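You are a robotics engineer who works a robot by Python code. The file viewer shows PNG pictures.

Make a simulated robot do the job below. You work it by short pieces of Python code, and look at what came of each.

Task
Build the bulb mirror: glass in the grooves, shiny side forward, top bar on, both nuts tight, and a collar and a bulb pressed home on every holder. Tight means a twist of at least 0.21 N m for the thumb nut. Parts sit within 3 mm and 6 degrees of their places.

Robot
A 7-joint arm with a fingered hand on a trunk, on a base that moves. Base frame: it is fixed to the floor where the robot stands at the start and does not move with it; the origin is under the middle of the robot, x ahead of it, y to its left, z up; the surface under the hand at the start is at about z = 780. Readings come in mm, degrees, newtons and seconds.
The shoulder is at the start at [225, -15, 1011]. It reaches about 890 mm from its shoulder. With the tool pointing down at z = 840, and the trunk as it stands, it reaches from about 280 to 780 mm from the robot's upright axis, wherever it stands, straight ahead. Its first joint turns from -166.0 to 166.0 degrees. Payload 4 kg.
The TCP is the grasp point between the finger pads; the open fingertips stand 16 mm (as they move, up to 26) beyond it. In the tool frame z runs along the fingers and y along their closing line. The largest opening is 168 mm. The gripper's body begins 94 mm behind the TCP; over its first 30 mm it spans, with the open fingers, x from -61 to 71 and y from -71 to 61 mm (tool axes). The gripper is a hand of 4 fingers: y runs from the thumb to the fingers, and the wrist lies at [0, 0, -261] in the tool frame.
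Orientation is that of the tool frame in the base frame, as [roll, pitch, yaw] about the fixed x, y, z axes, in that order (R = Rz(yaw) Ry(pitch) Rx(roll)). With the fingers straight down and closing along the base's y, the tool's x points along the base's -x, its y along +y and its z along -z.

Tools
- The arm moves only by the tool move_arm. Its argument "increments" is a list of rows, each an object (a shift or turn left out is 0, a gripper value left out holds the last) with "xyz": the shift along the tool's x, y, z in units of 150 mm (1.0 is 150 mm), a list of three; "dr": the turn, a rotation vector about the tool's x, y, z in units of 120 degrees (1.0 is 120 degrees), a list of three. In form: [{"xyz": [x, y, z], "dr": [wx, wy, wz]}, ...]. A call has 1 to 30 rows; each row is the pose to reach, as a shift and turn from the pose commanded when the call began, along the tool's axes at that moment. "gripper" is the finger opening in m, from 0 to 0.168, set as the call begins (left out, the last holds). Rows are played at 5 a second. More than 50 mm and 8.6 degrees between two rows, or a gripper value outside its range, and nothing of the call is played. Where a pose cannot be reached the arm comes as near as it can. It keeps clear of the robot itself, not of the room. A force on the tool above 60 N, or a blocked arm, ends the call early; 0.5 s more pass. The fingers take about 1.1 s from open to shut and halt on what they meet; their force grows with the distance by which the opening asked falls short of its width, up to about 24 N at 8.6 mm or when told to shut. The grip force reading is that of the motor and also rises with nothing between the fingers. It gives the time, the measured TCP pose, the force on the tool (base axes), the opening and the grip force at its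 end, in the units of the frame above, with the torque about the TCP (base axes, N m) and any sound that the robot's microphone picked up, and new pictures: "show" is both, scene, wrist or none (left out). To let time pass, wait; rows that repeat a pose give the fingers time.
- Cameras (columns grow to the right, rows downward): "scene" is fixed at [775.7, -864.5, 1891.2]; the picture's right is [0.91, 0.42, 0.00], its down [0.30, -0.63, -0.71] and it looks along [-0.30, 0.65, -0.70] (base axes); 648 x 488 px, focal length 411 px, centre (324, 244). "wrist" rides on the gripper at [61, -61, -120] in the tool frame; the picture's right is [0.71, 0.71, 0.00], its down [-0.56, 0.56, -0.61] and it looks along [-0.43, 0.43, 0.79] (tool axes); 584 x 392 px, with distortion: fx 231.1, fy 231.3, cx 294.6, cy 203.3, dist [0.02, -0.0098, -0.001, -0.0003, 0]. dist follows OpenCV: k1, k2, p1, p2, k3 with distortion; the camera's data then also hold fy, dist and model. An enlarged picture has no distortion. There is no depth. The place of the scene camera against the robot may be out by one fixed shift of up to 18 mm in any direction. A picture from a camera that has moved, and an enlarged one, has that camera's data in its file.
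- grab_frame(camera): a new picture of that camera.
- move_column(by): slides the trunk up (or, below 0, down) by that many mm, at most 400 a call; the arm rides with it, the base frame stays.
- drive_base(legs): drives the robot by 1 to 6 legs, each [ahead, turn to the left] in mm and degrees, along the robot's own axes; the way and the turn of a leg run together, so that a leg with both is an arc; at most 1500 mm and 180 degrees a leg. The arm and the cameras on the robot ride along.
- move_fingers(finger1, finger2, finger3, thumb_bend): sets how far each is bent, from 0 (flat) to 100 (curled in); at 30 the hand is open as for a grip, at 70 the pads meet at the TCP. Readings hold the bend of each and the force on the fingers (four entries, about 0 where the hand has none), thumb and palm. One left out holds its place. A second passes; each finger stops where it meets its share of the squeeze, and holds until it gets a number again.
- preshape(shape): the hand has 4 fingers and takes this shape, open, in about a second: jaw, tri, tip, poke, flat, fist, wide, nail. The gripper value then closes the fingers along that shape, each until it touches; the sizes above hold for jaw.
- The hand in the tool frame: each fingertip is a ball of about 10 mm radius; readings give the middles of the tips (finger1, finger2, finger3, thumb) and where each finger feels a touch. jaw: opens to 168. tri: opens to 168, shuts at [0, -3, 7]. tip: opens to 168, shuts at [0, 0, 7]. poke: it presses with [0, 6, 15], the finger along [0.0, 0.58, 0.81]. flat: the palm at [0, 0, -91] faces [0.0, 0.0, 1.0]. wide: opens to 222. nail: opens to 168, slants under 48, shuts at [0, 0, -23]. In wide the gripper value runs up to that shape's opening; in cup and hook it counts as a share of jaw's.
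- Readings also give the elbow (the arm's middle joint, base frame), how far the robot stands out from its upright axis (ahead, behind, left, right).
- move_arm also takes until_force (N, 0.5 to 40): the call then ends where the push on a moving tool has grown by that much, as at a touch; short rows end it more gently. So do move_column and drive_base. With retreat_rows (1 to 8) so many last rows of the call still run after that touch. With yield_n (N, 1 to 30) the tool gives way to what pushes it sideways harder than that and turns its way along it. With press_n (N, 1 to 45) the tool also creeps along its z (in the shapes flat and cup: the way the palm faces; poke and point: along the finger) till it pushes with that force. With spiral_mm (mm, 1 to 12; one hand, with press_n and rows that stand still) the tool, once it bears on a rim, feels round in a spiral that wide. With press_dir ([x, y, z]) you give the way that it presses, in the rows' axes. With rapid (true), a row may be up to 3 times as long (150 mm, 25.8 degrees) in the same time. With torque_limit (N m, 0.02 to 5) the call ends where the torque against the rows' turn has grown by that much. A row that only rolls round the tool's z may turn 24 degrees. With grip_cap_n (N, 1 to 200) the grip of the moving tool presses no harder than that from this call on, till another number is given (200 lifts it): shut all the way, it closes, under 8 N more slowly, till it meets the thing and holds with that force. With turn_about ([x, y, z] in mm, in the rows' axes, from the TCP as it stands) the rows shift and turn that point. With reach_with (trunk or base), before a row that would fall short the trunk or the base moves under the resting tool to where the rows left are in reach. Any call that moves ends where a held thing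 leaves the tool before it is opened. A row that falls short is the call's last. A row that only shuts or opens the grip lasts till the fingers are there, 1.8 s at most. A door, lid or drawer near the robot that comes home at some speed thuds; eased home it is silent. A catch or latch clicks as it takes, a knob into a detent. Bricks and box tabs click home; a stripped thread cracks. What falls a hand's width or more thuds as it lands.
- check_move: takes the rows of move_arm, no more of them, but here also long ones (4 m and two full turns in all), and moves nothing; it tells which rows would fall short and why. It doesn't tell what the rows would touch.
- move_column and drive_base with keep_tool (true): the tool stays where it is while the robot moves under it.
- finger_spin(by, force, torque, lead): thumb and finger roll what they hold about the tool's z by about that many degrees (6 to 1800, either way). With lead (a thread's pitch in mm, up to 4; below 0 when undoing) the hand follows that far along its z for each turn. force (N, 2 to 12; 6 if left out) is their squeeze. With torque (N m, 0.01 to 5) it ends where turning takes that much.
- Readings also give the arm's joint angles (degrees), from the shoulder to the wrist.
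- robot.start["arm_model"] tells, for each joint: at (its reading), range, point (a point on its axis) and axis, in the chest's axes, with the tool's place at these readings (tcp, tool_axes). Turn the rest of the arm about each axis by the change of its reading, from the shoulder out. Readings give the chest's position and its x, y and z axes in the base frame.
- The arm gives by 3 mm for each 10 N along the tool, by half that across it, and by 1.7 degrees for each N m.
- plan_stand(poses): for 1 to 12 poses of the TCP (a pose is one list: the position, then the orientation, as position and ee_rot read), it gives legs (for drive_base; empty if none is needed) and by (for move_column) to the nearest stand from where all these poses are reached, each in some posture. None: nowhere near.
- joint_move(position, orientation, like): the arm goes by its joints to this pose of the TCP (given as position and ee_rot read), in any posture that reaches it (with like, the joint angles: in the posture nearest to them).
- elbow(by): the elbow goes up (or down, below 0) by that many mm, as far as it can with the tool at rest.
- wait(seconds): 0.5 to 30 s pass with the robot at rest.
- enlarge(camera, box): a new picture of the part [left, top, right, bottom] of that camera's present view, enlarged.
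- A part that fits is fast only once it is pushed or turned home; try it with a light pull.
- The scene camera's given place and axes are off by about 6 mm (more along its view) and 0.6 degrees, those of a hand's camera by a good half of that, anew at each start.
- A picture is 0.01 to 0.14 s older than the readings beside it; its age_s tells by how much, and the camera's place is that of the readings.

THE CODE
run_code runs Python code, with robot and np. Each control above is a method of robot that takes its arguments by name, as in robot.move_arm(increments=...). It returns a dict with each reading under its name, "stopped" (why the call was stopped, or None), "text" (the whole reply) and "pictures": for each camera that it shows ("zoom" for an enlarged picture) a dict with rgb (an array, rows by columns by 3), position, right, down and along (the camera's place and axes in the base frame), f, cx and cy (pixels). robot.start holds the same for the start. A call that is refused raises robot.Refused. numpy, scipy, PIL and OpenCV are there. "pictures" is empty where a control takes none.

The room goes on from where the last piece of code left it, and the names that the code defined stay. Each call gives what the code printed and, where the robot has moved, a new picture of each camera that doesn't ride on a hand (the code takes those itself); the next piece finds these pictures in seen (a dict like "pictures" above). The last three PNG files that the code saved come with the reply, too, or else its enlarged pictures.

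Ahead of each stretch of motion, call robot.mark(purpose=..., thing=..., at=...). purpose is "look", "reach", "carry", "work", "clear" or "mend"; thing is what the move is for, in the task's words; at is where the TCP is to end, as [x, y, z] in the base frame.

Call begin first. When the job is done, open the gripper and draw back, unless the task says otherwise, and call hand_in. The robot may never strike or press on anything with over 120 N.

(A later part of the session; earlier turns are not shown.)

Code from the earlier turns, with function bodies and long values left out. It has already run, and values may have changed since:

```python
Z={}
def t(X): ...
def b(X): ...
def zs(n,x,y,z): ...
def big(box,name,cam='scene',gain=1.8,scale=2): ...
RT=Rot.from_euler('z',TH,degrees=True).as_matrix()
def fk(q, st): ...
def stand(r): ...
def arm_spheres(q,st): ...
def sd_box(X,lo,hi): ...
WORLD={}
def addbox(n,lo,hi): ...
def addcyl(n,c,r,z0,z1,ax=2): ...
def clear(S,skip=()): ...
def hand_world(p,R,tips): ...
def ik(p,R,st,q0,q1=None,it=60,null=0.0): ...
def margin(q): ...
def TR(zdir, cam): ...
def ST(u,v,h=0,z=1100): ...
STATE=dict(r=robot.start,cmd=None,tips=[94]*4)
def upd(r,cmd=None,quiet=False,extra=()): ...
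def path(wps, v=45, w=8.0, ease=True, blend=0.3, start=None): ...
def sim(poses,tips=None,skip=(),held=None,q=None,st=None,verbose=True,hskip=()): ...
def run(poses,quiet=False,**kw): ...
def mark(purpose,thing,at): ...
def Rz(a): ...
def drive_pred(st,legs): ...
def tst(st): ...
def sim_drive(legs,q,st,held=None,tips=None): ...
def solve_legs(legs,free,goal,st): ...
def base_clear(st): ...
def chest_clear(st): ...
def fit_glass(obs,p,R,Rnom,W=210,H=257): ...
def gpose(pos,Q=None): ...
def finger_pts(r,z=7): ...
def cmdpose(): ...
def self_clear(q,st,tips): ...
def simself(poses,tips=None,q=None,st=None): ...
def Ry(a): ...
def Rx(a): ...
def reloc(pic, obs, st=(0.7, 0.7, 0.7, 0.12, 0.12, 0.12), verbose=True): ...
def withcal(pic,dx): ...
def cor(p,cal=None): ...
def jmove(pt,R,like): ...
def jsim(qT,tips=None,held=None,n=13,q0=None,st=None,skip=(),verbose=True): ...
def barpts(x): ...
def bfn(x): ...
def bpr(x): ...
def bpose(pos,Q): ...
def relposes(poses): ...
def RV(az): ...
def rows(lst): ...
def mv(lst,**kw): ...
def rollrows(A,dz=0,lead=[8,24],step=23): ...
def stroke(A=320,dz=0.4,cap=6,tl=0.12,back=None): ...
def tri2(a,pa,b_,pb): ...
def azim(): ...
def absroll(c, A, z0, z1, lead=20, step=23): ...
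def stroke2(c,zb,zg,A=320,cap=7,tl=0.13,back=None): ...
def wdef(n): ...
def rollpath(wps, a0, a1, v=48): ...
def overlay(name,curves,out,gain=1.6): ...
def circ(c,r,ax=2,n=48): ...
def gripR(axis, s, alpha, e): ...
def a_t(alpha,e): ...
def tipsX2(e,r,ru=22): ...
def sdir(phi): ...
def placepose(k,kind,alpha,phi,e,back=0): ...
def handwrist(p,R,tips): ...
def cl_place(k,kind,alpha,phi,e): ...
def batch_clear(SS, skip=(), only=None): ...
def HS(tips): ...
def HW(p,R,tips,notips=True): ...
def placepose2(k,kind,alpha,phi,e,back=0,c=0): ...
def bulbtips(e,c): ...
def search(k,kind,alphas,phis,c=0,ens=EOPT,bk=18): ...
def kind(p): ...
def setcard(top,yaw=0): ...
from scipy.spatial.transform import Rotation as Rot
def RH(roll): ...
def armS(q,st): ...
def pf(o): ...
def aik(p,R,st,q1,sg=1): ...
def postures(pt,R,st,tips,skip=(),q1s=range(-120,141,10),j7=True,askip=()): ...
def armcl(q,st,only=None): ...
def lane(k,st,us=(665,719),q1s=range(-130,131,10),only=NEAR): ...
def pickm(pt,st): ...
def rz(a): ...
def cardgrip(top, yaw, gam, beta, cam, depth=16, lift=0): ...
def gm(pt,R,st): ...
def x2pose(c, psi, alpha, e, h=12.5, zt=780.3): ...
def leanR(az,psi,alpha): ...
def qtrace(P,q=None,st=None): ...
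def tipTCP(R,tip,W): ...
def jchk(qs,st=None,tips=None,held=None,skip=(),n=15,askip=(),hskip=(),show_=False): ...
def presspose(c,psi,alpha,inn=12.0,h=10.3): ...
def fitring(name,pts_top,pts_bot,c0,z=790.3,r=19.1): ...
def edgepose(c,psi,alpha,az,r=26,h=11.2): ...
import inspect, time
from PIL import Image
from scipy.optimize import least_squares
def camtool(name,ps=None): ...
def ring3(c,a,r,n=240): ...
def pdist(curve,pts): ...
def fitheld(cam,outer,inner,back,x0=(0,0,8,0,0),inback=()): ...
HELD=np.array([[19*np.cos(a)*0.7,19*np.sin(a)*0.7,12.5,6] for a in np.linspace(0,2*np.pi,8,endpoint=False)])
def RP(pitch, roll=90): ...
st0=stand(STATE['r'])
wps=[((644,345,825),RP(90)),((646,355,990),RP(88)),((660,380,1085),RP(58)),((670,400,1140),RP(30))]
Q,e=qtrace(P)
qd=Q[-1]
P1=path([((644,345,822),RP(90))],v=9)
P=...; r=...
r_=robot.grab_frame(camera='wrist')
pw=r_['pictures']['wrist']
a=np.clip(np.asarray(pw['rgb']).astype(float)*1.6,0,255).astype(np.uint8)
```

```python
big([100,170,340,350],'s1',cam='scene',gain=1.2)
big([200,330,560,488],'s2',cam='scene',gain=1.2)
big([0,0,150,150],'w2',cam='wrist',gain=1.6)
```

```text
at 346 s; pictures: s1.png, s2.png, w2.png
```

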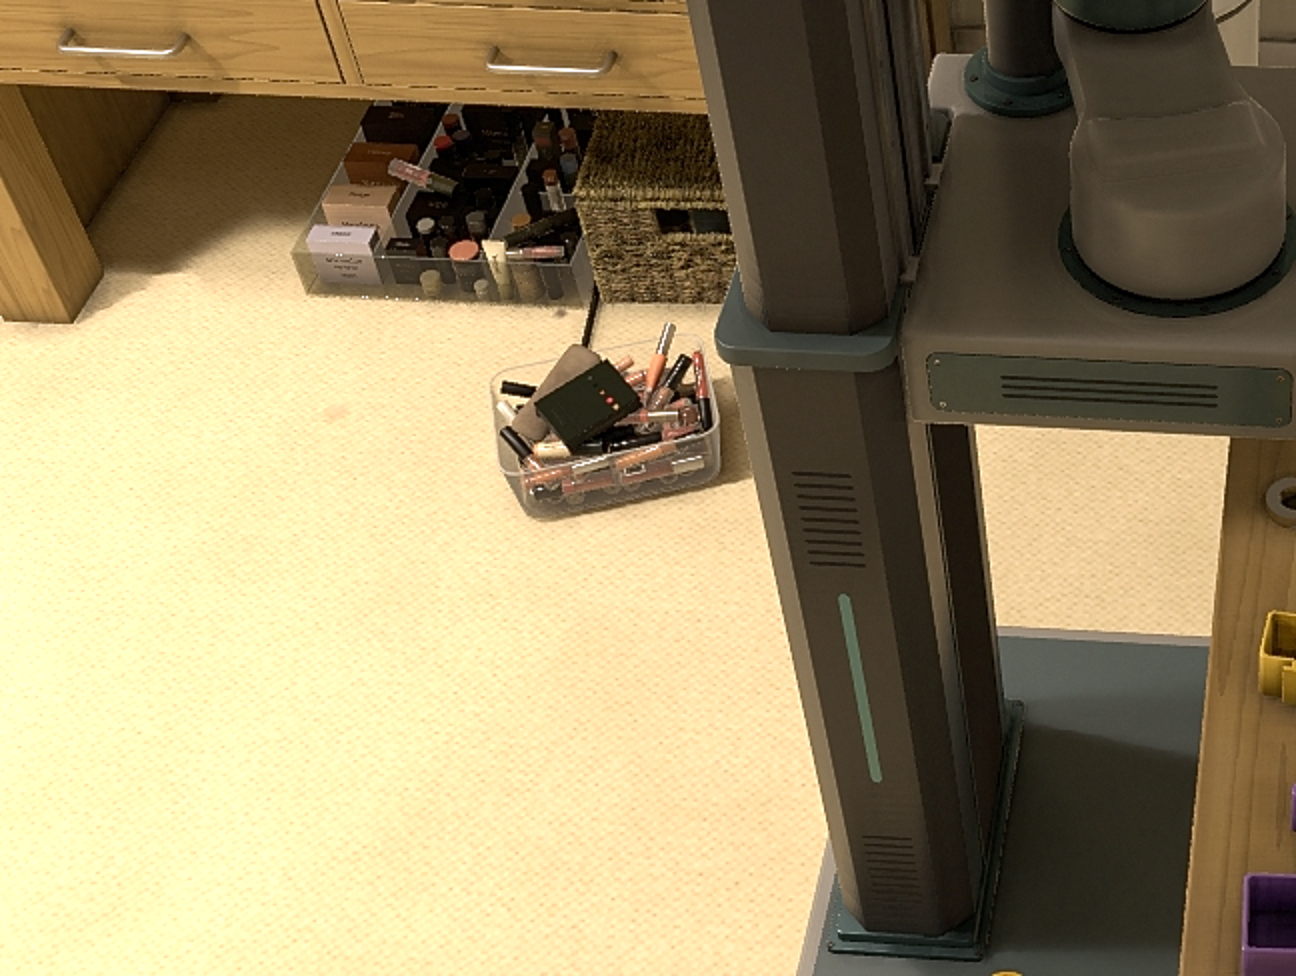

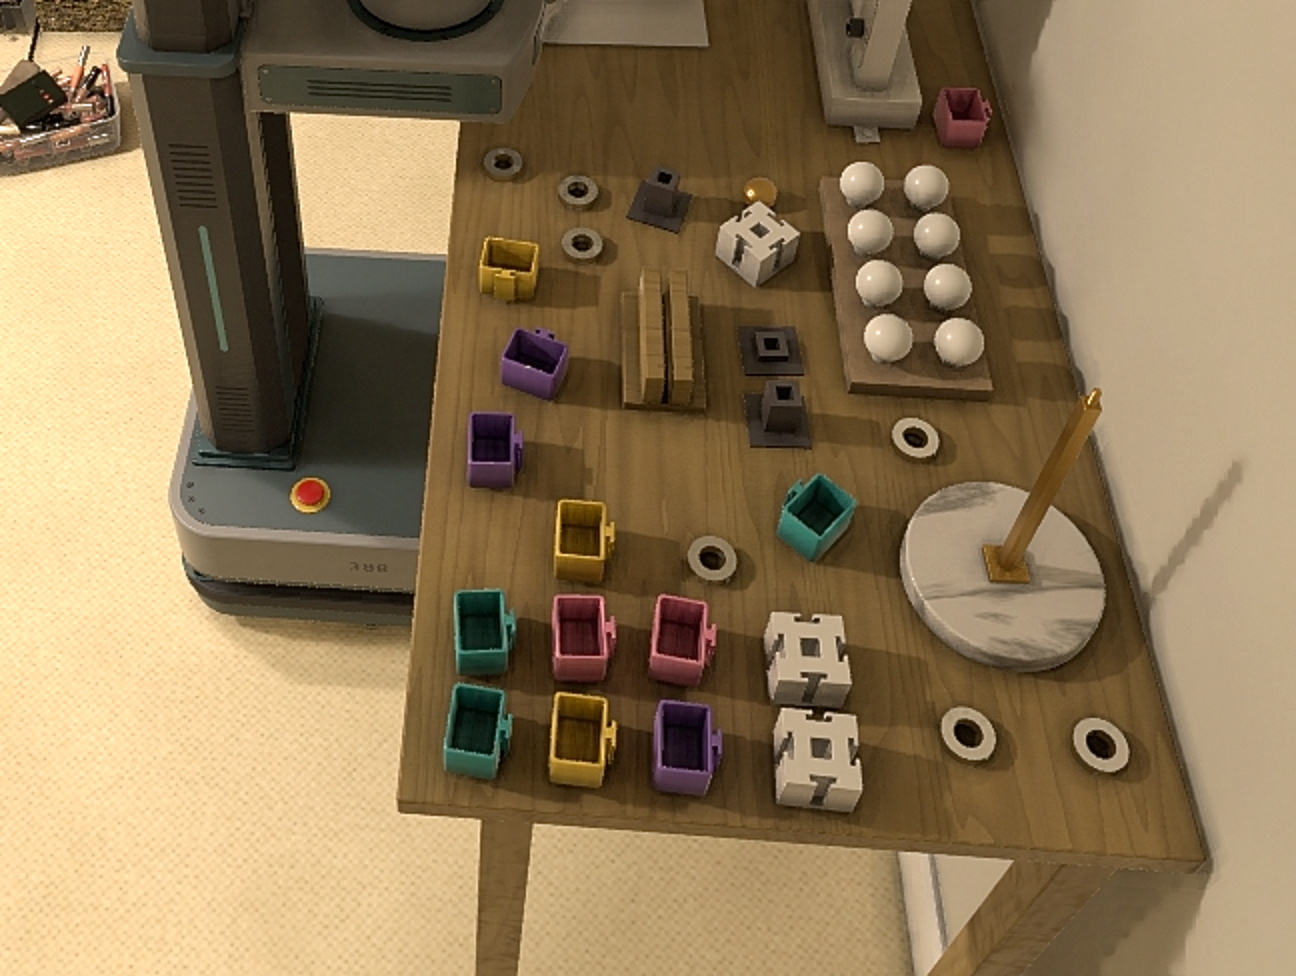

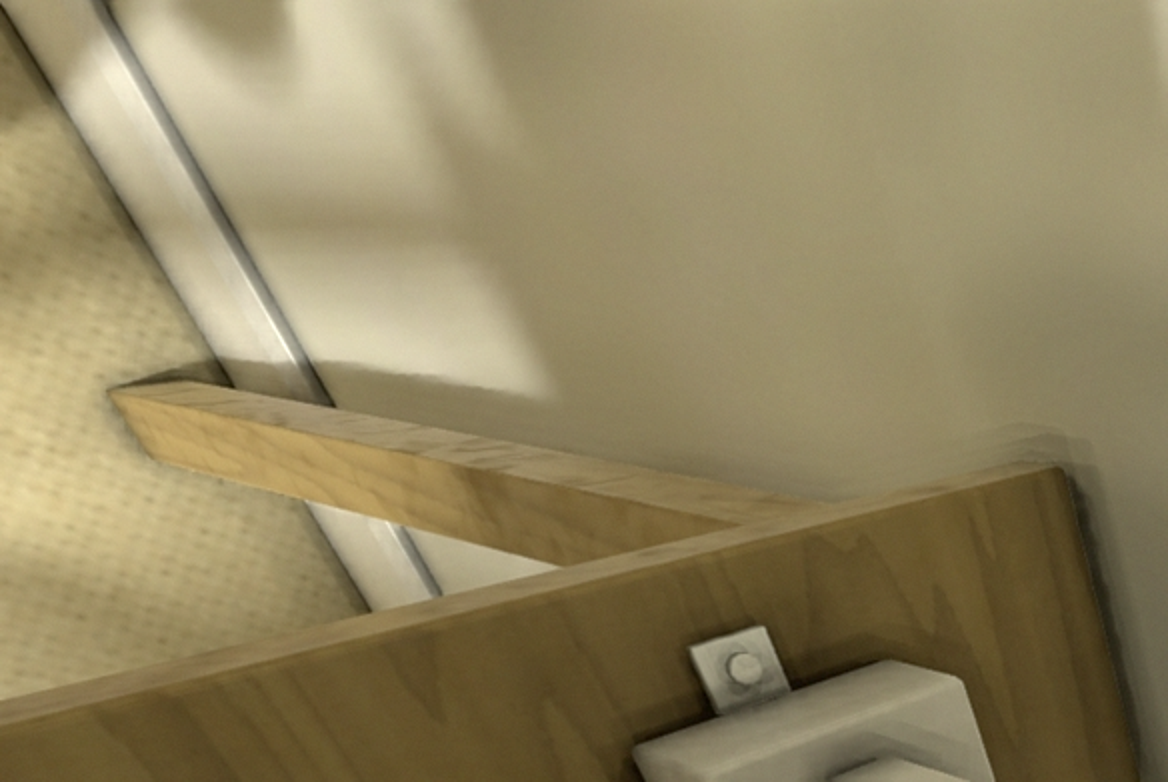

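```python
st0=stand(STATE['r'])
Rl=TR((0.05,np.sin(np.radians(22)),-np.cos(np.radians(22))),(0,1,0))
tg=(690,560,1060)
P=path([(tg,Rl)],v=40,w=8)
s=sim(P,tips=[80]*4,skip=('c8',))
Q,e=qtrace(P); print('   armS',min(clear(armS(q,st0))[0] for q in Q))
if s['err']<0.01 and s['hand'][0]>20 and s['arm'][0]>20:
    mark('look','collar',tg)
    r=run(P,gripper=0.14); STATE['tips']=[80]*4
    big([0,0,584,392],'w1',cam='wrist',gain=1.5)
```

```text
sim rows 10 err 0.0002 margin 30 arm (80.0, 'card', 2, 9) hand (48.8, 'nutL', 17, 1) held  q [-68, 32, 25, 76, -32, 59, 111]
   armS (80.0, 'card', 2)
t=348.3 stop: None | tcp [ 690.53  562.03 1059.4 ] z [0.055, 0.374, -0.926] y [0.721, -0.656, -0.222] | F [-0.16 -1.23  0.2 ] T [-0.03, -0.02, -0.05] | w 140.0 gf 0.2 [0.0, 0.0, 0.0, 0.0, 0.0, 0.0] | q [-67, 30, 24, 77, -31, 59, 111] cz 1095.2
    joints allow a turn about the tool's z of : [60.0, -330.0]
    stops so far : 1
at 348 s; pictures: scene, w1.png
```

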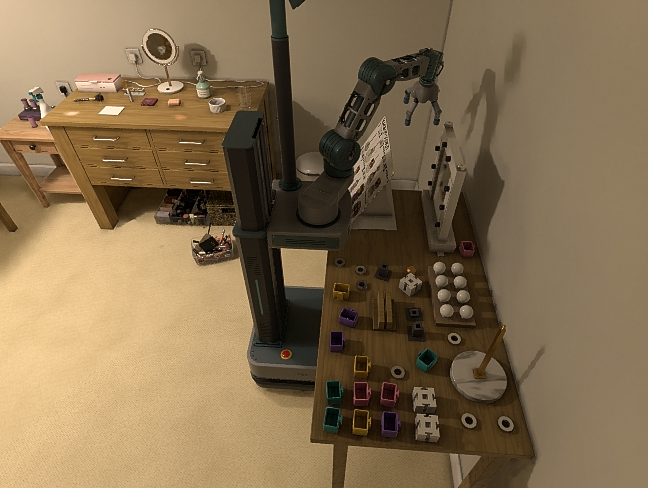

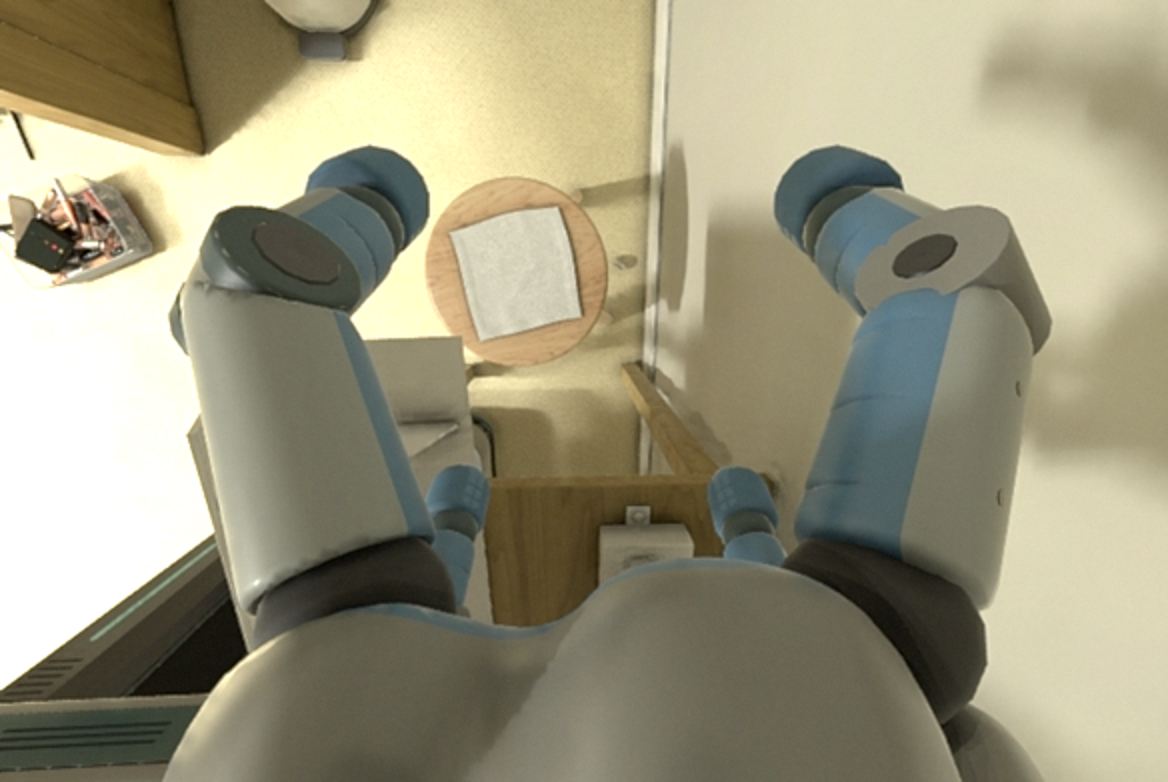

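```python
big([265,80,365,200],'f1',cam='wrist',gain=1.3)
big([140,0,400,240],'f2',cam='wrist',gain=1.3)
print(zs('w1',626,262,5))
for n,px in dict(skirt1=(643,400),skirt2=(655,20),leg=(625,365),stoolleg1=(573,195),stoolleg2=(600,325),stoolleg3=(470,373),bin=(325,58),dresser=(203,153),box=(152,250),box2=(105,178)).items(): print(n,zs('w1',*px,0))
print(t(cor(Z['w1'])['position']))
```

```text
[834.98 631.32   5.  ]
skirt1 [891.79 269.23   0.  ]
skirt2 [ 887.63 1146.84    0.  ]
leg [839.59 367.22   0.  ]
stoolleg1 [702.62 785.86   0.  ]
stoolleg2 [771.22 473.8    0.  ]
stoolleg3 [426.84 348.52   0.  ]
bin [ 158.76 1057.11    0.  ]
dresser [-140.77  864.49    0.  ]
box [-303.45  653.61    0.  ]
box2 [-368.    809.55    0.  ]
[ 678.88  598.66 1208.09]
at 348 s; pictures: f1.png, f2.png
```

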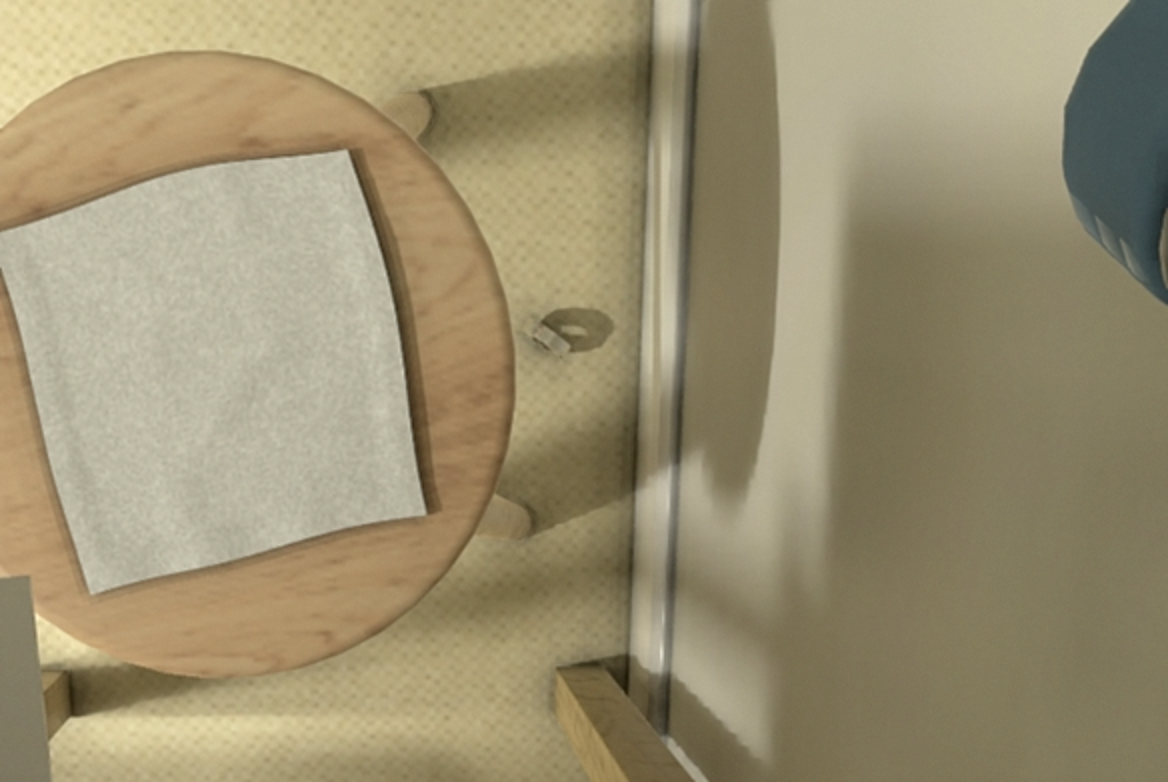

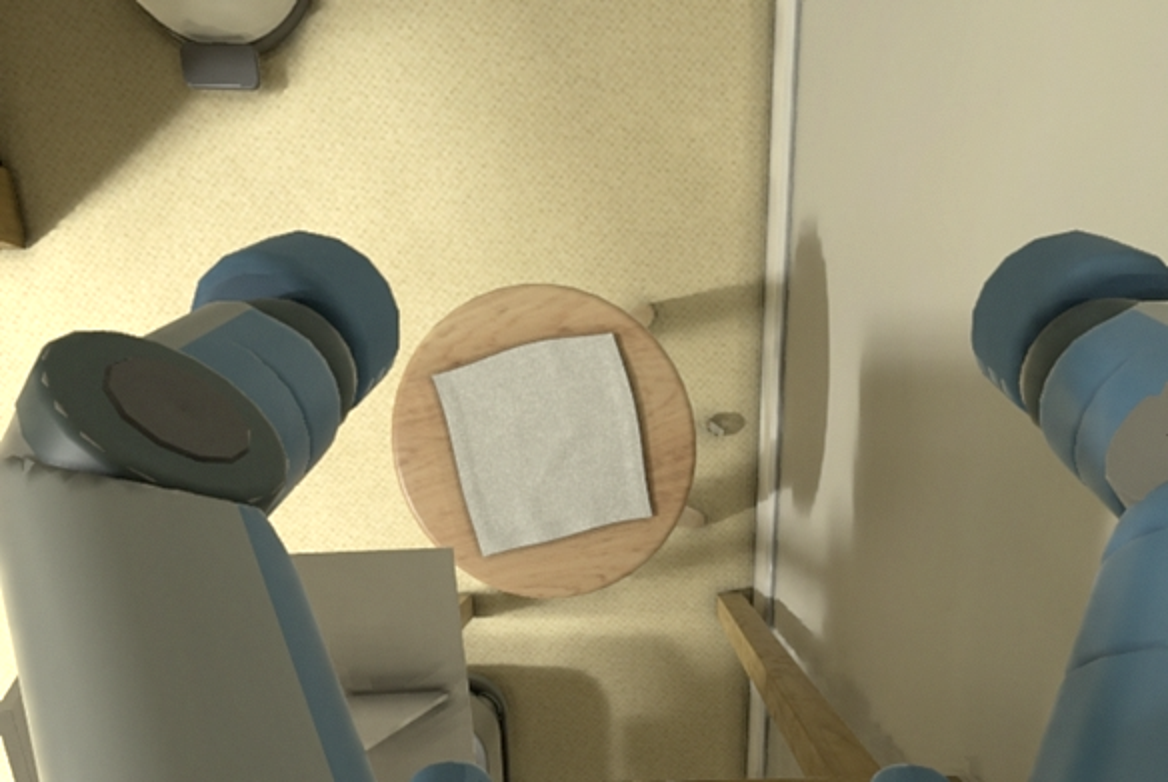

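```python
Z['fl0']=Z['w1']; Z['fl1']=Z['f1']; Z['fl2']=Z['f2']
big([0,0,220,160],'fl3',cam='wrist',gain=1.3)
big([295,115,331,147],'fl4',cam='wrist',gain=1.5)
big([20,60,340,300],'fs1',cam='scene',gain=1.4)
for px in [(533,328),(545,322),(570,345),(560,354),(551,338)]: print(px,zs('fl1',*px,25))
```

```text
(533, 328) [802.53 632.62  25.  ]
(545, 322) [811.45 636.93  25.  ]
(570, 345) [830.6  620.59  25.  ]
(560, 354) [823.22 614.09  25.  ]
(551, 338) [816.19 625.54  25.  ]
at 348 s; pictures: fl3.png, fl4.png, fs1.png
```

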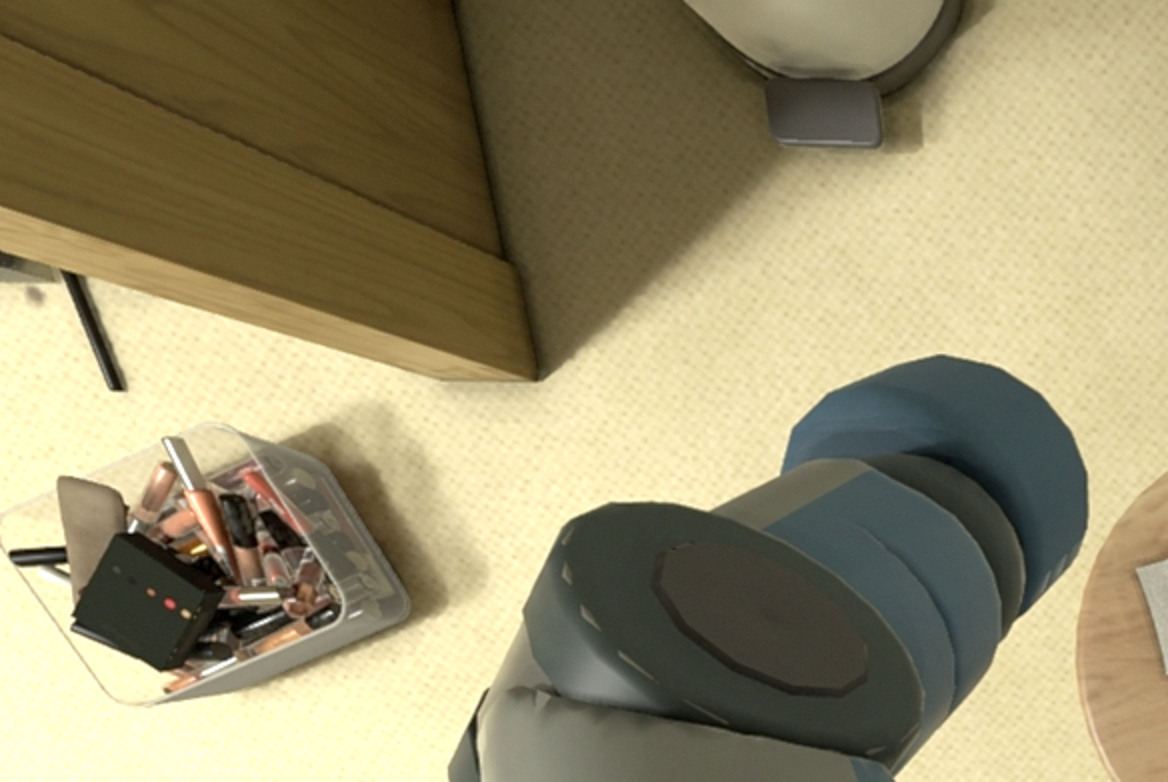

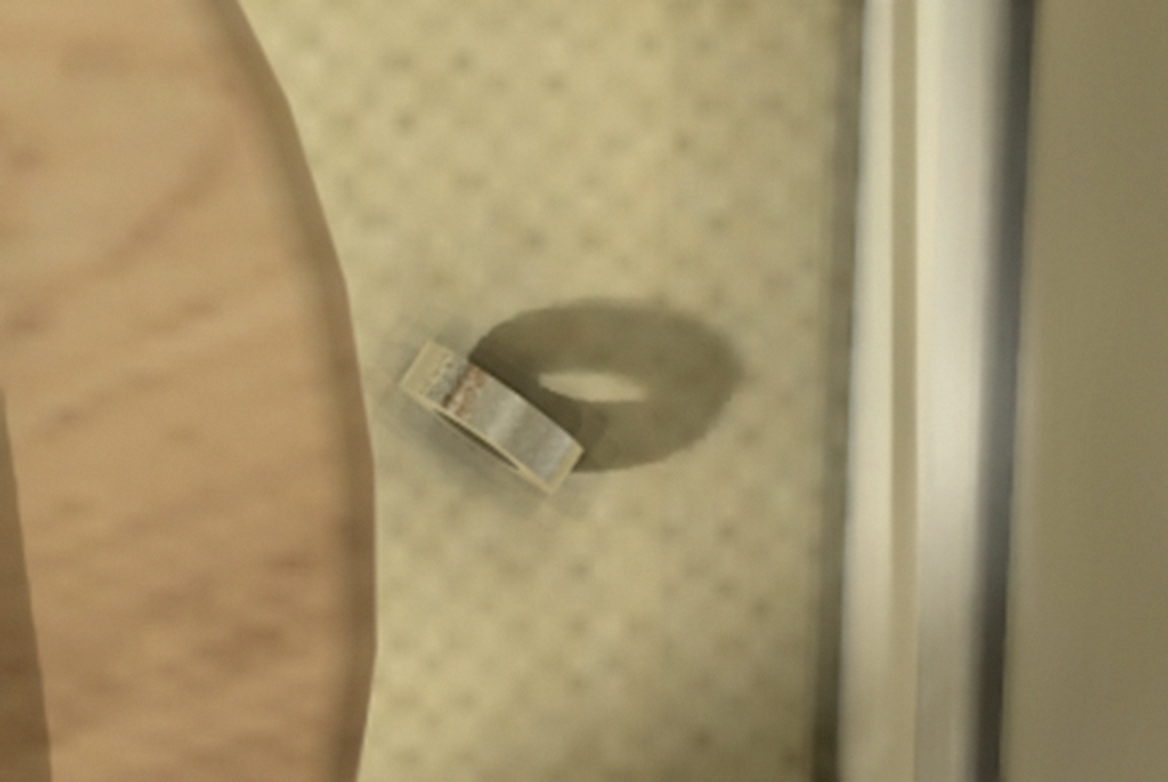

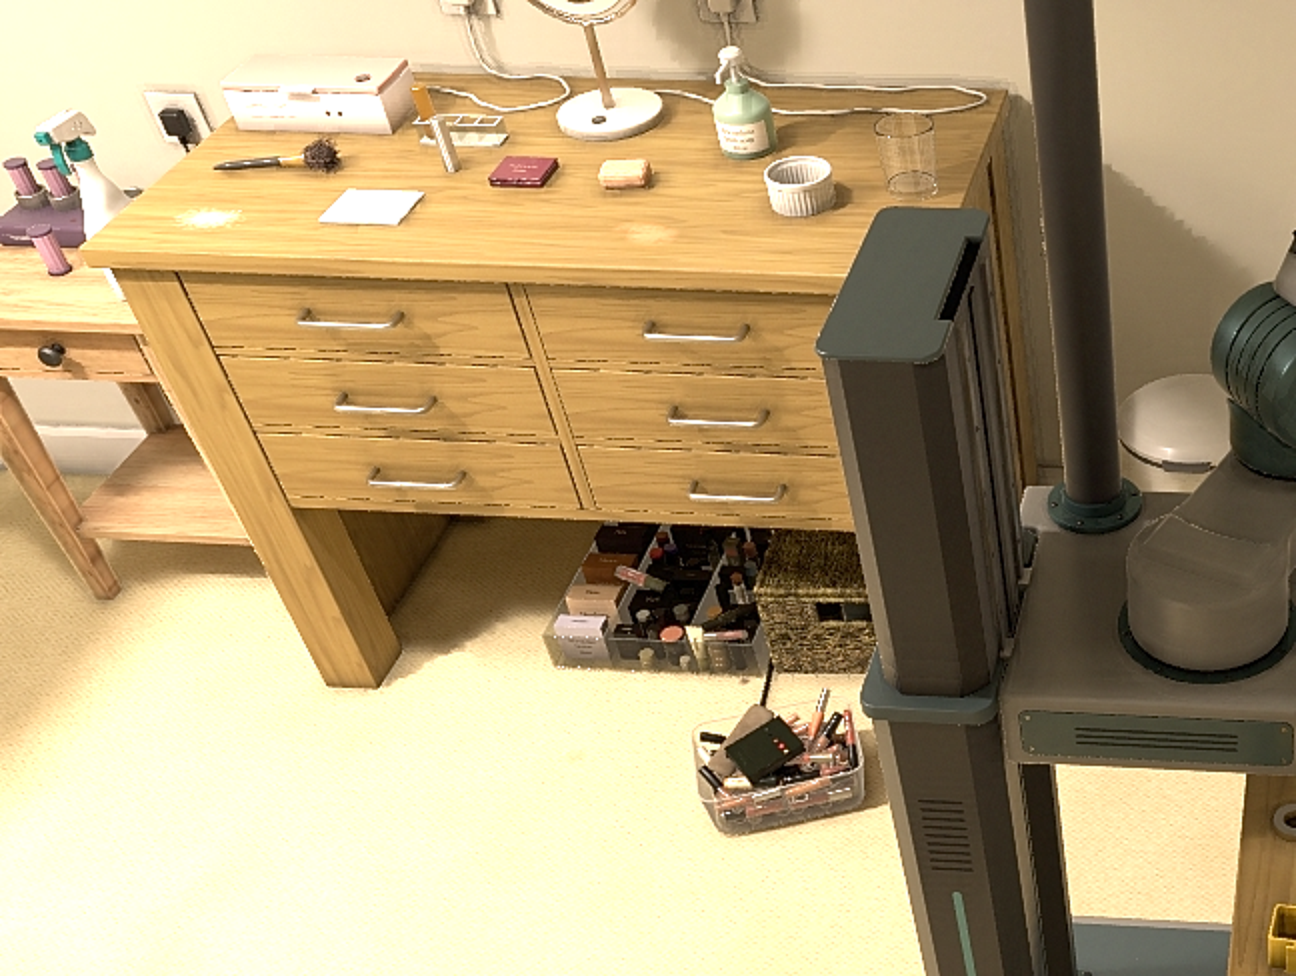

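```python
for n,px,z in [('dr corner',(537,379),0),('dr leg L',(440,381),0),('dr side',(455,0),0),('dr side2',(513,263),0),('pedal fl',(778,144),20),('pedal fr',(884,146),20),('bin r',(962,10),0),('bin r2',(930,62),0),('bin r3',(885,96),0),('box r',(412,605),0),('box r2',(325,462),0),('box f',(395,628),0),('box top',(343,612),100)]:
    print(n,zs('fl3',*px,z))
for px in [(401,383),(431,340),(584,450),(551,493)]: print(px,zs('fl4',*px,19))
print('skirt',zs('fl4',845,400,0),zs('fl4',825,400,0))
print('seat',[zs('fl2',*px,z) for z in (450,) for px in [(392,441),(696,441),(543,283),(543,598)]])
for n,px,z in [('dr left leg',(326,686),0),('dr left leg2',(378,687),0),('dr top back right',(1008,90),800),('dr top front left',(80,248),800),('box',(862,808),0),('box2',(722,836),0),('wallfloor',(1050,520),0)]:
    print(n,zs('fs1',*px,z))
```

```text
dr corner [-138.02  859.7     0.  ]
dr leg L [-225.38  856.7     0.  ]
dr side [-142.36 1154.08    0.  ]
dr side2 [-138.46  954.88    0.  ]
pedal fl [ 121.21 1046.12   20.  ]
pedal fr [ 212.63 1046.75   20.  ]
bin r [ 286.14 1158.89    0.  ]
bin r2 [ 253.6  1119.45   -0.  ]
bin r3 [ 210.93 1092.73    0.  ]
box r [-298.56  658.67    0.  ]
box r2 [-345.81  786.1     0.  ]
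box f [-319.7   637.19    0.  ]
box top [-278.07  647.41  100.  ]
(401, 383) [795.25 631.84  19.  ]
(431, 340) [801.13 640.07  19.  ]
(584, 450) [832.39 619.16  19.  ]
(551, 493) [825.91 610.84  19.  ]
skirt [888.19 629.48   0.  ] [884.07 629.46   0.  ]
seat [array([462.58, 603.04, 450.  ]), array([749.05, 604.05, 450.  ]), array([608.89, 740.11, 450.  ]), array([597.43, 452.45, 450.  ])]
dr left leg [-1253.87   864.87     0.  ]
dr left leg2 [-1166.06   868.13     0.  ]
dr top back right [-118.43 1411.31  800.  ]
dr top front left [-1261.75   846.27   800.  ]
box [-298.07  647.96   -0.  ]
box2 [-497.14  576.27   -0.  ]
wallfloor [-117.07 1396.15    0.  ]
at 348 s; pictures: none, as the robot has not moved
```

```python
X=np.array([[600,0,700.],[600,0,500],[600,0,100],[880,600,300]])
print(WORLD['table'](X),WORLD['wall'](X))
print(np.round(arm_spheres(np.array([0,0,82.,10,0,0,0]),np.array([0,0,0,516.]))[0]).astype(int).tolist())
def sd_cap(X,a,c,r):
    a=np.array(a,float);c=np.array(c,float);d=c-a;s_=np.clip((X-a)@d/(d@d),0,1);return np.linalg.norm(X-a-s_[:,None]*d,axis=1)-r
def addcap(n,a,c,r): WORLD[n]=lambda X,a=a,c=c,r=r:sd_cap(X,a,c,r)
TOP=dict(WORLD)
WORLD['floor']=lambda X:X[:,2]
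addbox('skirt',(885,-2000,0),(1000,2000,120))
addbox('tlegFL',(396,322,0),(440,368,755)); addbox('tlegBL',(836,320,0),(882,368,755))
addbox('tlegFR',(396,-664,0),(440,-618,755)); addbox('tlegBR',(836,-664,0),(882,-618,755))
addbox('apron',(396,-664,685),(882,368,755))
def setstool(c=(598,596),az0=60,rf=205,rt=110,zs_=(415,458),rs=152,rung=((130,130),(220,220))):
    addcyl('seat',c,rs,zs_[0],zs_[1])
    def lp(i,z):
        a=np.radians(az0+90*i);r_=rf+(rt-rf)*z/zs_[0];return np.array([c[0]+r_*np.cos(a),c[1]+r_*np.sin(a),z])
    for i in range(4):
        addcap('sleg%d'%i,lp(i,0),lp(i,zs_[0]),17)
        for j,zz in enumerate(rung): addcap('rung%d%d'%(i,j),lp(i,zz[i%2]),lp(i+1,zz[i%2]),11)
setstool()
addbox('dresser',(-1270,846,0),(-118,1410,900)); addcyl('bin',(167,1215),135,0,420); addbox('pedal',(121,1046,0),(213,1100,35)); addbox('mbox',(-520,570,0),(-275,800,150))
FLOORN=['table','wall','floor','skirt','tlegFL','tlegBL','apron','seat']+[k for k in WORLD if k.startswith(('sleg','rung'))]
FULL=dict(WORLD)
def useworld(names=None):
    keep={k:FULL[k] for k in (names or FULL)}; WORLD.clear(); WORLD.update(keep)
useworld(FLOORN)
CF=np.array([813.7,625.4,22])
def RE_(el,azz,roll=0):
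    e,a=np.radians(el),np.radians(azz);z=np.array([np.cos(e)*np.cos(a),np.cos(e)*np.sin(a),-np.sin(e)])
    R=TR(z,(0,1,0));return R@Rot.from_euler('z',roll,degrees=True).as_matrix()
for S in [(340,40,0),(362,33,10),(368,20,15)]:
    st=ST(*S,517)
    for el in (50,60,70,80):
        bestp=None
        for azz in (75,90,105):
            R=RE_(el,azz); pt=CF-6.5*(RT.T@R[:,2])
            o=postures(pt,R,st,[33]*4,skip=('floor',),q1s=range(-90,1,10))
            if o and (bestp is None or min(o[0]['score'],o[0]['hand'][0]+10)>bestp[0]): bestp=(min(o[0]['score'],o[0]['hand'][0]+10),azz,o[0])
        if bestp: o=bestp[2]; print(S,el,bestp[1],np.round(o['q']).astype(int).tolist(),'arm',o['arm'],'hand',o['hand'],'m',round(o['m']))
```

```text
[  0.   200.   600.   452.24] [300. 300. 300.  20.]
[[60, 0, 401, 62], [143, 0, 411, 62], [226, 0, 421, 62], [226, -25, 516, 64], [226, 25, 516, 64], [226, 0, 516, 56], [292, 0, 516, 56], [358, 0, 517, 56], [424, 0, 517, 56], [491, 0, 517, 56], [491, -22, 517, 60], [491, 22, 517, 60], [491, 0, 517, 48], [544, 0, 524, 48], [597, 0, 531, 48], [650, 0, 538, 48], [703, 0, 546, 48], [704, 0, 567, 48], [702, 0, 524, 48], [778, -15, 543, 45], [778, 15, 543, 45], [778, 0, 543, 36], [813, 0, 542, 36], [848, 0, 540, 36]]
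(340, 40, 0) 50 90 [-40, -2, 96, 57, -29, -1, 94] arm (-4.3, 'tlegBL', 18) hand (-0.8, 'sleg3', 28) m 22
(340, 40, 0) 60 90 [-60, 21, 95, 50, -24, 14, 94] arm (17.3, 'sleg3', 20) hand (10.1, 'sleg3', 28) m 23
(340, 40, 0) 70 90 [-50, 2, 96, 41, -15, 27, 102] arm (18.8, 'sleg3', 20) hand (12.0, 'skirt', 13) m 22
(362, 33, 10) 50 90 [-40, 11, 93, 64, -30, -4, 89] arm (-4.3, 'tlegBL', 18) hand (-0.8, 'sleg3', 28) m 25
(362, 33, 10) 60 90 [-60, 33, 93, 53, -24, 13, 92] arm (17.7, 'sleg3', 20) hand (10.1, 'sleg3', 28) m 25
(362, 33, 10) 70 90 [-30, -13, 92, 50, -13, 22, 105] arm (18.2, 'sleg3', 20) hand (12.0, 'skirt', 13) m 26
(362, 33, 10) 80 90 [-40, -4, 101, 27, -8, 44, 105] arm (1.3, 'sleg3', 18) hand (12.0, 'skirt', 3) m 17
(368, 20, 15) 50 90 [-40, 16, 94, 62, -30, -3, 89] arm (-3.9, 'tlegBL', 16) hand (-0.8, 'sleg3', 28) m 24
(368, 20, 15) 60 90 [-50, 25, 92, 56, -23, 11, 94] arm (17.4, 'sleg3', 20) hand (10.1, 'sleg3', 28) m 26
(368, 20, 15) 70 90 [-30, -8, 92, 49, -13, 22, 104] arm (18.3, 'sleg3', 20) hand (12.0, 'skirt', 13) m 26
(368, 20, 15) 80 75 [-30, -13, 102, 26, -4, 43, 106] arm (-10.4, 'sleg3', 18) hand (13.9, 'skirt', 13) m 16
at 348 s; pictures: none, as the robot has not moved
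```

```python
stN=stand(STATE['r']); print(tst(stN))
print('pole foot',zs('fs1',1096,505,1095.2-158+10)-np.r_[tst(stN)[:2],0], 'flange edges',zs('fs1',1050,505,1095.2-150),zs('fs1',1142,505,1095.2-150))
print('mast top corners',[zs('fs1',*px,1330)-np.r_[tst(stN)[:2],0] for px in [(940,360),(988,212),(820,355),(880,210)]])
SU=ST(335,26.5,0,517)
def allS(q,st,tips):
    S,p,R=arm_spheres(q,st);return np.vstack([np.array(S)[6:],hand_world(p,R,tips)]),p,R
def dmin(S,skip=()):
    X=t(S[:,:3]);return np.min([f(X) for n,f in WORLD.items() if n not in skip],axis=0)-S[:,3]
def optpath(Q0,st,tips,fix=(0,-1),want=30,sub=2,wsm=0.12,nfev=25,skip=()):
    Q0=np.array(Q0,float);free=[i for i in range(len(Q0)) if i not in [f%len(Q0) for f in fix]]
    from functools import lru_cache
    @lru_cache(maxsize=4096)
    def cq(tq):
        q=np.array(tq);S,p,R=allS(q,st,tips);d=dmin(S,skip)
        return np.r_[np.sqrt((np.maximum(want-d,0)**2).sum()+1e-9),np.maximum(12-margin(q),0).sum()*3]
    def f(x):
        Q=Q0.copy();Q[free]=x.reshape(-1,7);o=[(wsm*np.diff(Q,axis=0)).ravel(),(2*wsm*np.diff(Q,2,axis=0)).ravel()]
        for a,c in zip(Q[:-1],Q[1:]):
            for s_ in np.arange(sub)/sub:o.append(cq(tuple(a+(c-a)*s_)))
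        return np.concatenate(o)
    s=least_squares(f,Q0[free].ravel(),diff_step=None,max_nfev=nfev,x_scale=5.0)
    Q=Q0.copy();Q[free]=s.x.reshape(-1,7);return Q
def report(Q,st,tips,skip=()):
    for q in Q:
        S,p,R=allS(q,st,tips);z=RT.T@R[:,2]
        print(np.round(q).astype(int).tolist(),np.round(t(p)).astype(int),'az %.0f el %.0f'%(np.degrees(np.arctan2(z[1],z[0])),np.degrees(np.arcsin(-z[2]))),clear(S,skip)[:2],self_clear(q,st,tips))
way=[((720,200,200),45,45),((760,330,180),45,48),((790,430,150),55,50),((812,490,130),70,55),((820,545,110),80,58),((815,598,70),90,63)]
Q=[];q=np.array([0,-20,80,70,0,-10,90.])
for pt,azz,el in way[::-1]:
    q,e=ik(b(np.array(pt,float)),RE_(el,azz),SU,Q[0] if Q else np.array([-50,5,90,50,-20,15,95.])); Q.insert(0,q)
t0=time.time();report(Q,SU,[27]*4)
Qo=optpath(Q,SU,[27]*4);print(time.time()-t0);report(Qo,SU,[27]*4)
```

```text
[ 241.67   28.51    0.05 1095.2 ]
pole foot [-55.6  140.42 947.2 ] flange edges [143.05 168.91 945.2 ] [228.11 174.35 945.2 ]
mast top corners [array([ -77.7 , -237.26, 1330.  ]), array([ -81.68,  -48.53, 1330.  ]), array([-151.39, -236.22, 1330.  ]), array([-156.11,  -50.16, 1330.  ])]
[-73, 128, 53, 146, -45, -7, -30] [720 200 200] az 45 el 45 [(-21.7, 'apron', 5), (-6.7, 'table', 5)] 29
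[-66, 74, 57, 146, -46, -41, 3] [760 330 180] az 45 el 48 [(-5.4, 'apron', 5), (9.6, 'table', 5)] 79
[-46, 13, 56, 132, -20, -44, 61] [790 430 150] az 55 el 50 [(-8.9, 'apron', 5), (-0.3, 'tlegBL', 31)] 160
[-46, 12, 60, 112, -21, -20, 73] [812 490 130] az 70 el 55 [(-12.1, 'sleg3', 51), (2.6, 'tlegBL', 11)] 220
[-48, 10, 68, 92, -21, -4, 84] [820 545 110] az 80 el 58 [(-16.3, 'tlegBL', 11), (0.7, 'sleg3', 41)] 259
[-50, 7, 82, 64, -20, 14, 96] [815 598  70] az 90 el 63 [(6.5, 'sleg3', 40), (11.5, 'rung30', 39)] 229
5.890560150146484
[-73, 128, 53, 146, -45, -7, -30] [720 200 200] az 45 el 45 [(-21.7, 'apron', 5), (-6.7, 'table', 5)] 29
[-66, 74, 63, 145, -46, -41, 3] [732 335 151] az 50 el 51 [(22.2, 'apron', 5), (37.2, 'table', 5)] 67
[-46, 13, 63, 134, -20, -43, 61] [734 395 102] az 61 el 59 [(20.1, 'apron', 5), (35.1, 'table', 5)] 130
[-47, 13, 61, 111, -19, -22, 73] [828 488 129] az 65 el 54 [(-0.1, 'sleg3', 51), (0.8, 'tlegBL', 11)] 221
[-52, 8, 63, 88, -20, -6, 84] [827 628 178] az 75 el 49 [(15.6, 'wall', 31), (20.8, 'apron', 5)] 269
[-50, 7, 82, 64, -20, 14, 96] [815 598  70] az 90 el 63 [(6.5, 'sleg3', 40), (11.5, 'rung30', 39)] 229
at 348 s; pictures: none, as the robot has not moved
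```

```python
addbox('apron',(396,-664,690),(425,368,755)); addbox('apronL',(396,340,690),(882,368,755)); addbox('table',(336,-684,753),(896,389,780.3))
for k in ('apron','apronL','table'): FULL[k]=WORLD[k]
FLOORN.append('apronL')
SU=ST(348,27,0,517)
res=[]
for pt in [(740,190,170),(760,200,200),(760,180,130),(780,200,160)]:
  for azz,el in [(45,40),(45,50),(35,45),(55,40),(55,50)]:
    R=RE_(el,azz)
    for o in postures(pt,R,SU,[33]*4,q1s=range(-60,61,15)):
        S,p,_=allS(o['q'],SU,[33]*4);X=t(S[:,:3]);top=(X[:,2]+S[:,3]).max();vmax=(X[:,1]+S[:,3]).max()
        res.append((min(o['self'],680-top+10,322-vmax,2.5*o['m'],o['hand'][0]),pt,azz,el,np.round(o['q']).astype(int).tolist(),round(top),round(vmax),o['self']))
for x in sorted(res,key=lambda x:-x[0])[:10]:print(x)
```

```text
(np.float64(47.53630489090739), (760, 180, 130), 55, 40, [60, -85, 74, 128, -48, -59, 23], 613, 211, 80)
(np.float64(40.73249885515577), (780, 200, 160), 55, 40, [-60, 112, 66, 130, -47, 2, -26], 649, 231, 53)
(np.float64(34.60782071752028), (760, 180, 130), 55, 40, [-45, 109, 75, 133, -42, 1, -42], 610, 212, 35)
(np.float64(31.117786360169134), (760, 180, 130), 55, 50, [-60, 109, 64, 132, -39, -4, -19], 659, 212, 62)
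(30, (760, 180, 130), 55, 40, [-60, 119, 73, 126, -45, 5, -32], 620, 212, 30)
(np.float64(27.35435576520551), (780, 200, 160), 55, 40, [45, -68, 70, 136, -54, -60, 16], 633, 231, 99)
(np.float64(26.21152747289682), (780, 200, 160), 55, 40, [60, -91, 63, 129, -32, -55, 44], 664, 231, 95)
(np.float64(25.299222680943743), (780, 200, 160), 45, 40, [-60, 115, 69, 137, -50, -9, -39], 637, 232, 28)
(np.float64(24.81761705996739), (740, 190, 170), 55, 40, [60, -93, 63, 137, -39, -63, 37], 663, 221, 57)
(np.float64(23.75143952313408), (760, 180, 130), 45, 50, [-60, 111, 66, 137, -41, -14, -28], 649, 223, 42)
at 348 s; pictures: none, as the robot has not moved
```

```python
useworld()
def base_self(q,st,tips):
    S,p,R=allS(q,st,tips);L=(S[:,:3]-[st[0],st[1],0])@Rz(st[2]);return round((sd_box(L,(-262,-269,0),(255,269,270))-S[:,3]).min())
SU=ST(348,28.5,0,517)
def Rcam(el,azz,camdir):
    e,a=np.radians(el),np.radians(azz);z=np.array([np.cos(e)*np.cos(a),np.cos(e)*np.sin(a),-np.sin(e)]);return TR(z,camdir)
ptU=np.array([785,205,165.]); RU=Rcam(38,55,(0.45,-0.3,-0.8))
qU=aik(b(ptU),RU,SU,-60,1); print(np.round(qU),base_self(qU,SU,[80]*4)); report([qU],SU,[80]*4)
P=path([((650,500,1135),Rcam(55,75,(0,1,0)))],v=40); s=sim(P,tips=[80]*4,skip=('c8',)); qA=s['q']
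SB=ST(-200,28.5,0,1095.2)
sim_drive([[-442,0]],qA,stN,tips=[80]*4)
print(jchk([qA,qU],SB,[80]*4,show_=True))
w=min((clear(allS(qU,ST(-200,28.5,0,z),[80]*4)[0])[0]) for z in np.linspace(1095,517,25));print('lowering',w)
w=min((clear(allS(qU,ST(u,28.5,0,517),[80]*4)[0])[0]) for u in np.linspace(-200,348,40));print('drive in',w)
print(STATE['r']['trunk travel left (down, up)'])
```

```text
[-60. 112.  67. 130. -49.   3. 160.] 25
[-60, 112, 67, 130, -49, 3, 160] [785 205 165] az 55 el 38 [(39.5, 'wall', 55), (40.4, 'skirt', 55)] 52
sim rows 5 err 0.0002 margin 43 arm (79.7, 'card', 2, 0) hand (59.4, 'card', 27, 2) held  q [-69, 43, -2, 101, -41, 48, 106]
drive end [-200.33   28.13    0.05 1095.2 ] base 24 arm (103.0, 'card', 2) hand (35.5, 'card', 27) held (1000000000.0,)
[[238, 479, 1097], [263, 454, 1059], [283, 427, 1022], [297, 398, 986], [305, 369, 952], [309, 340, 920], [309, 313, 889], [304, 288, 861], [296, 266, 835], [286, 247, 812], [275, 231, 791], [262, 219, 772], [249, 210, 756], [237, 205, 743]]
{'arm': (145.0, 'table', 23, np.float64(0.79)), 'hand': (-5.5, 'table', 37, np.float64(0.86)), 'held': (1000000000.0,), 'self': 52}
lowering (28.5, 'table', 55)
drive in (39.5, 'wall', 55)
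[-579.0, 11.0]
at 348 s; pictures: none, as the robot has not moved
```

```python
ptU=np.array([778,205,180.]); RU=Rcam(38,55,(0.62,-0.43,-0.62))
qU=aik(b(ptU),RU,SU,-60,1); print(np.round(qU),base_self(qU,SU,[80]*4)); report([qU],SU,[80]*4)
SB=ST(-250,28.5,0,1095.2)
print(jchk([qA,qU],SB,[80]*4))
mark('mend','collar',(650,500,1135))
r=run(P)
mark('mend','collar',(160,500,1135))
r=upd(robot.drive_base(legs=[[-492,0]]))
print(tst(stand(r)))
```

```text
[-60. 114.  64. 133. -48.   4. 143.] 31
[-60, 114, 64, 133, -48, 4, 143] [778 205 180] az 55 el 38 [(39.9, 'wall', 55), (64.9, 'tlegBL', 45)] 50
{'arm': (193.1, 'table', 23, np.float64(0.79)), 'hand': (39.6, 'table', 7, np.float64(0.64)), 'held': (1000000000.0,), 'self': 50}
t=349.8 stop: None | tcp [ 650.98  497.64 1135.  ] z [0.147, 0.551, -0.821] y [0.766, -0.589, -0.257] | F [-0.75  0.83 -0.3 ] T [0.0, 0.01, 0.0] | w 140.0 gf 0.1 [0.0, 0.0, 0.0, 0.0, 0.1, 0.0] | q [-70, 45, -1, 101, -42, 48, 106] cz 1095.5
    joints allow a turn about the tool's z of : [60.0, -280.0]
    stops so far : 1
t=352.9 stop: None | tcp [ 149.2   498.83 1135.1 ] z [0.141, 0.552, -0.822] y [0.772, -0.581, -0.258] | F [0.2  0.24 0.6 ] T [0.03, 0.02, -0.03] | w 140.0 gf 0.0 [0.0, 0.1, 0.1, 0.1, 0.1, 0.0] | q [-70, 45, -1, 101, -42, 48, 106] cz 1096.2
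    stops so far : 1
[-253.59   24.98    0.61 1096.2 ]
at 353 s; pictures: scene
```

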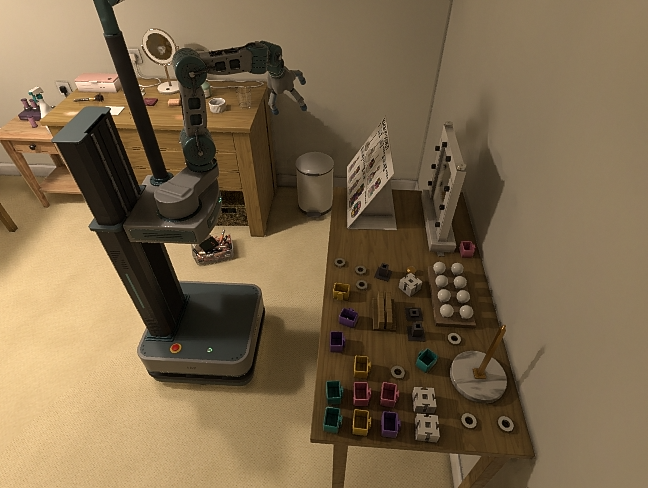

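```python
big([120,260,300,400],'s1',gain=1.5)
stN=stand(STATE['r'])
print(jchk([STATE['r']['joint angles'],qU],stN,[80]*4))
p_,R_=fk(qU,stN)[:2]
mark('mend','collar',t(p_))
r=jmove(t(p_),R_,qU)
print(r['trunk travel left (down, up)'])
```

```text
{'arm': (197.3, 'table', 23, np.float64(0.79)), 'hand': (45.3, 'table', 7, np.float64(0.64)), 'held': (1000000000.0,), 'self': 50}
t=355.5 stop: None | tcp [173.3  206.66 760.8 ] z [0.445, 0.648, -0.618] y [-0.879, 0.447, -0.166] | F [ 0.02 -0.76 -0.6 ] T [-0.05, -0.01, 0.0] | w 140.0 gf 0.1 [0.1, 0.0, 0.0, 0.0, 0.0, 0.1] | q [-55, 109, 58, 140, -48, 3, 141] cz 1072.6
    stops so far : 1
[-580.0, 10.0]
at 356 s; pictures: scene, s1.png
```

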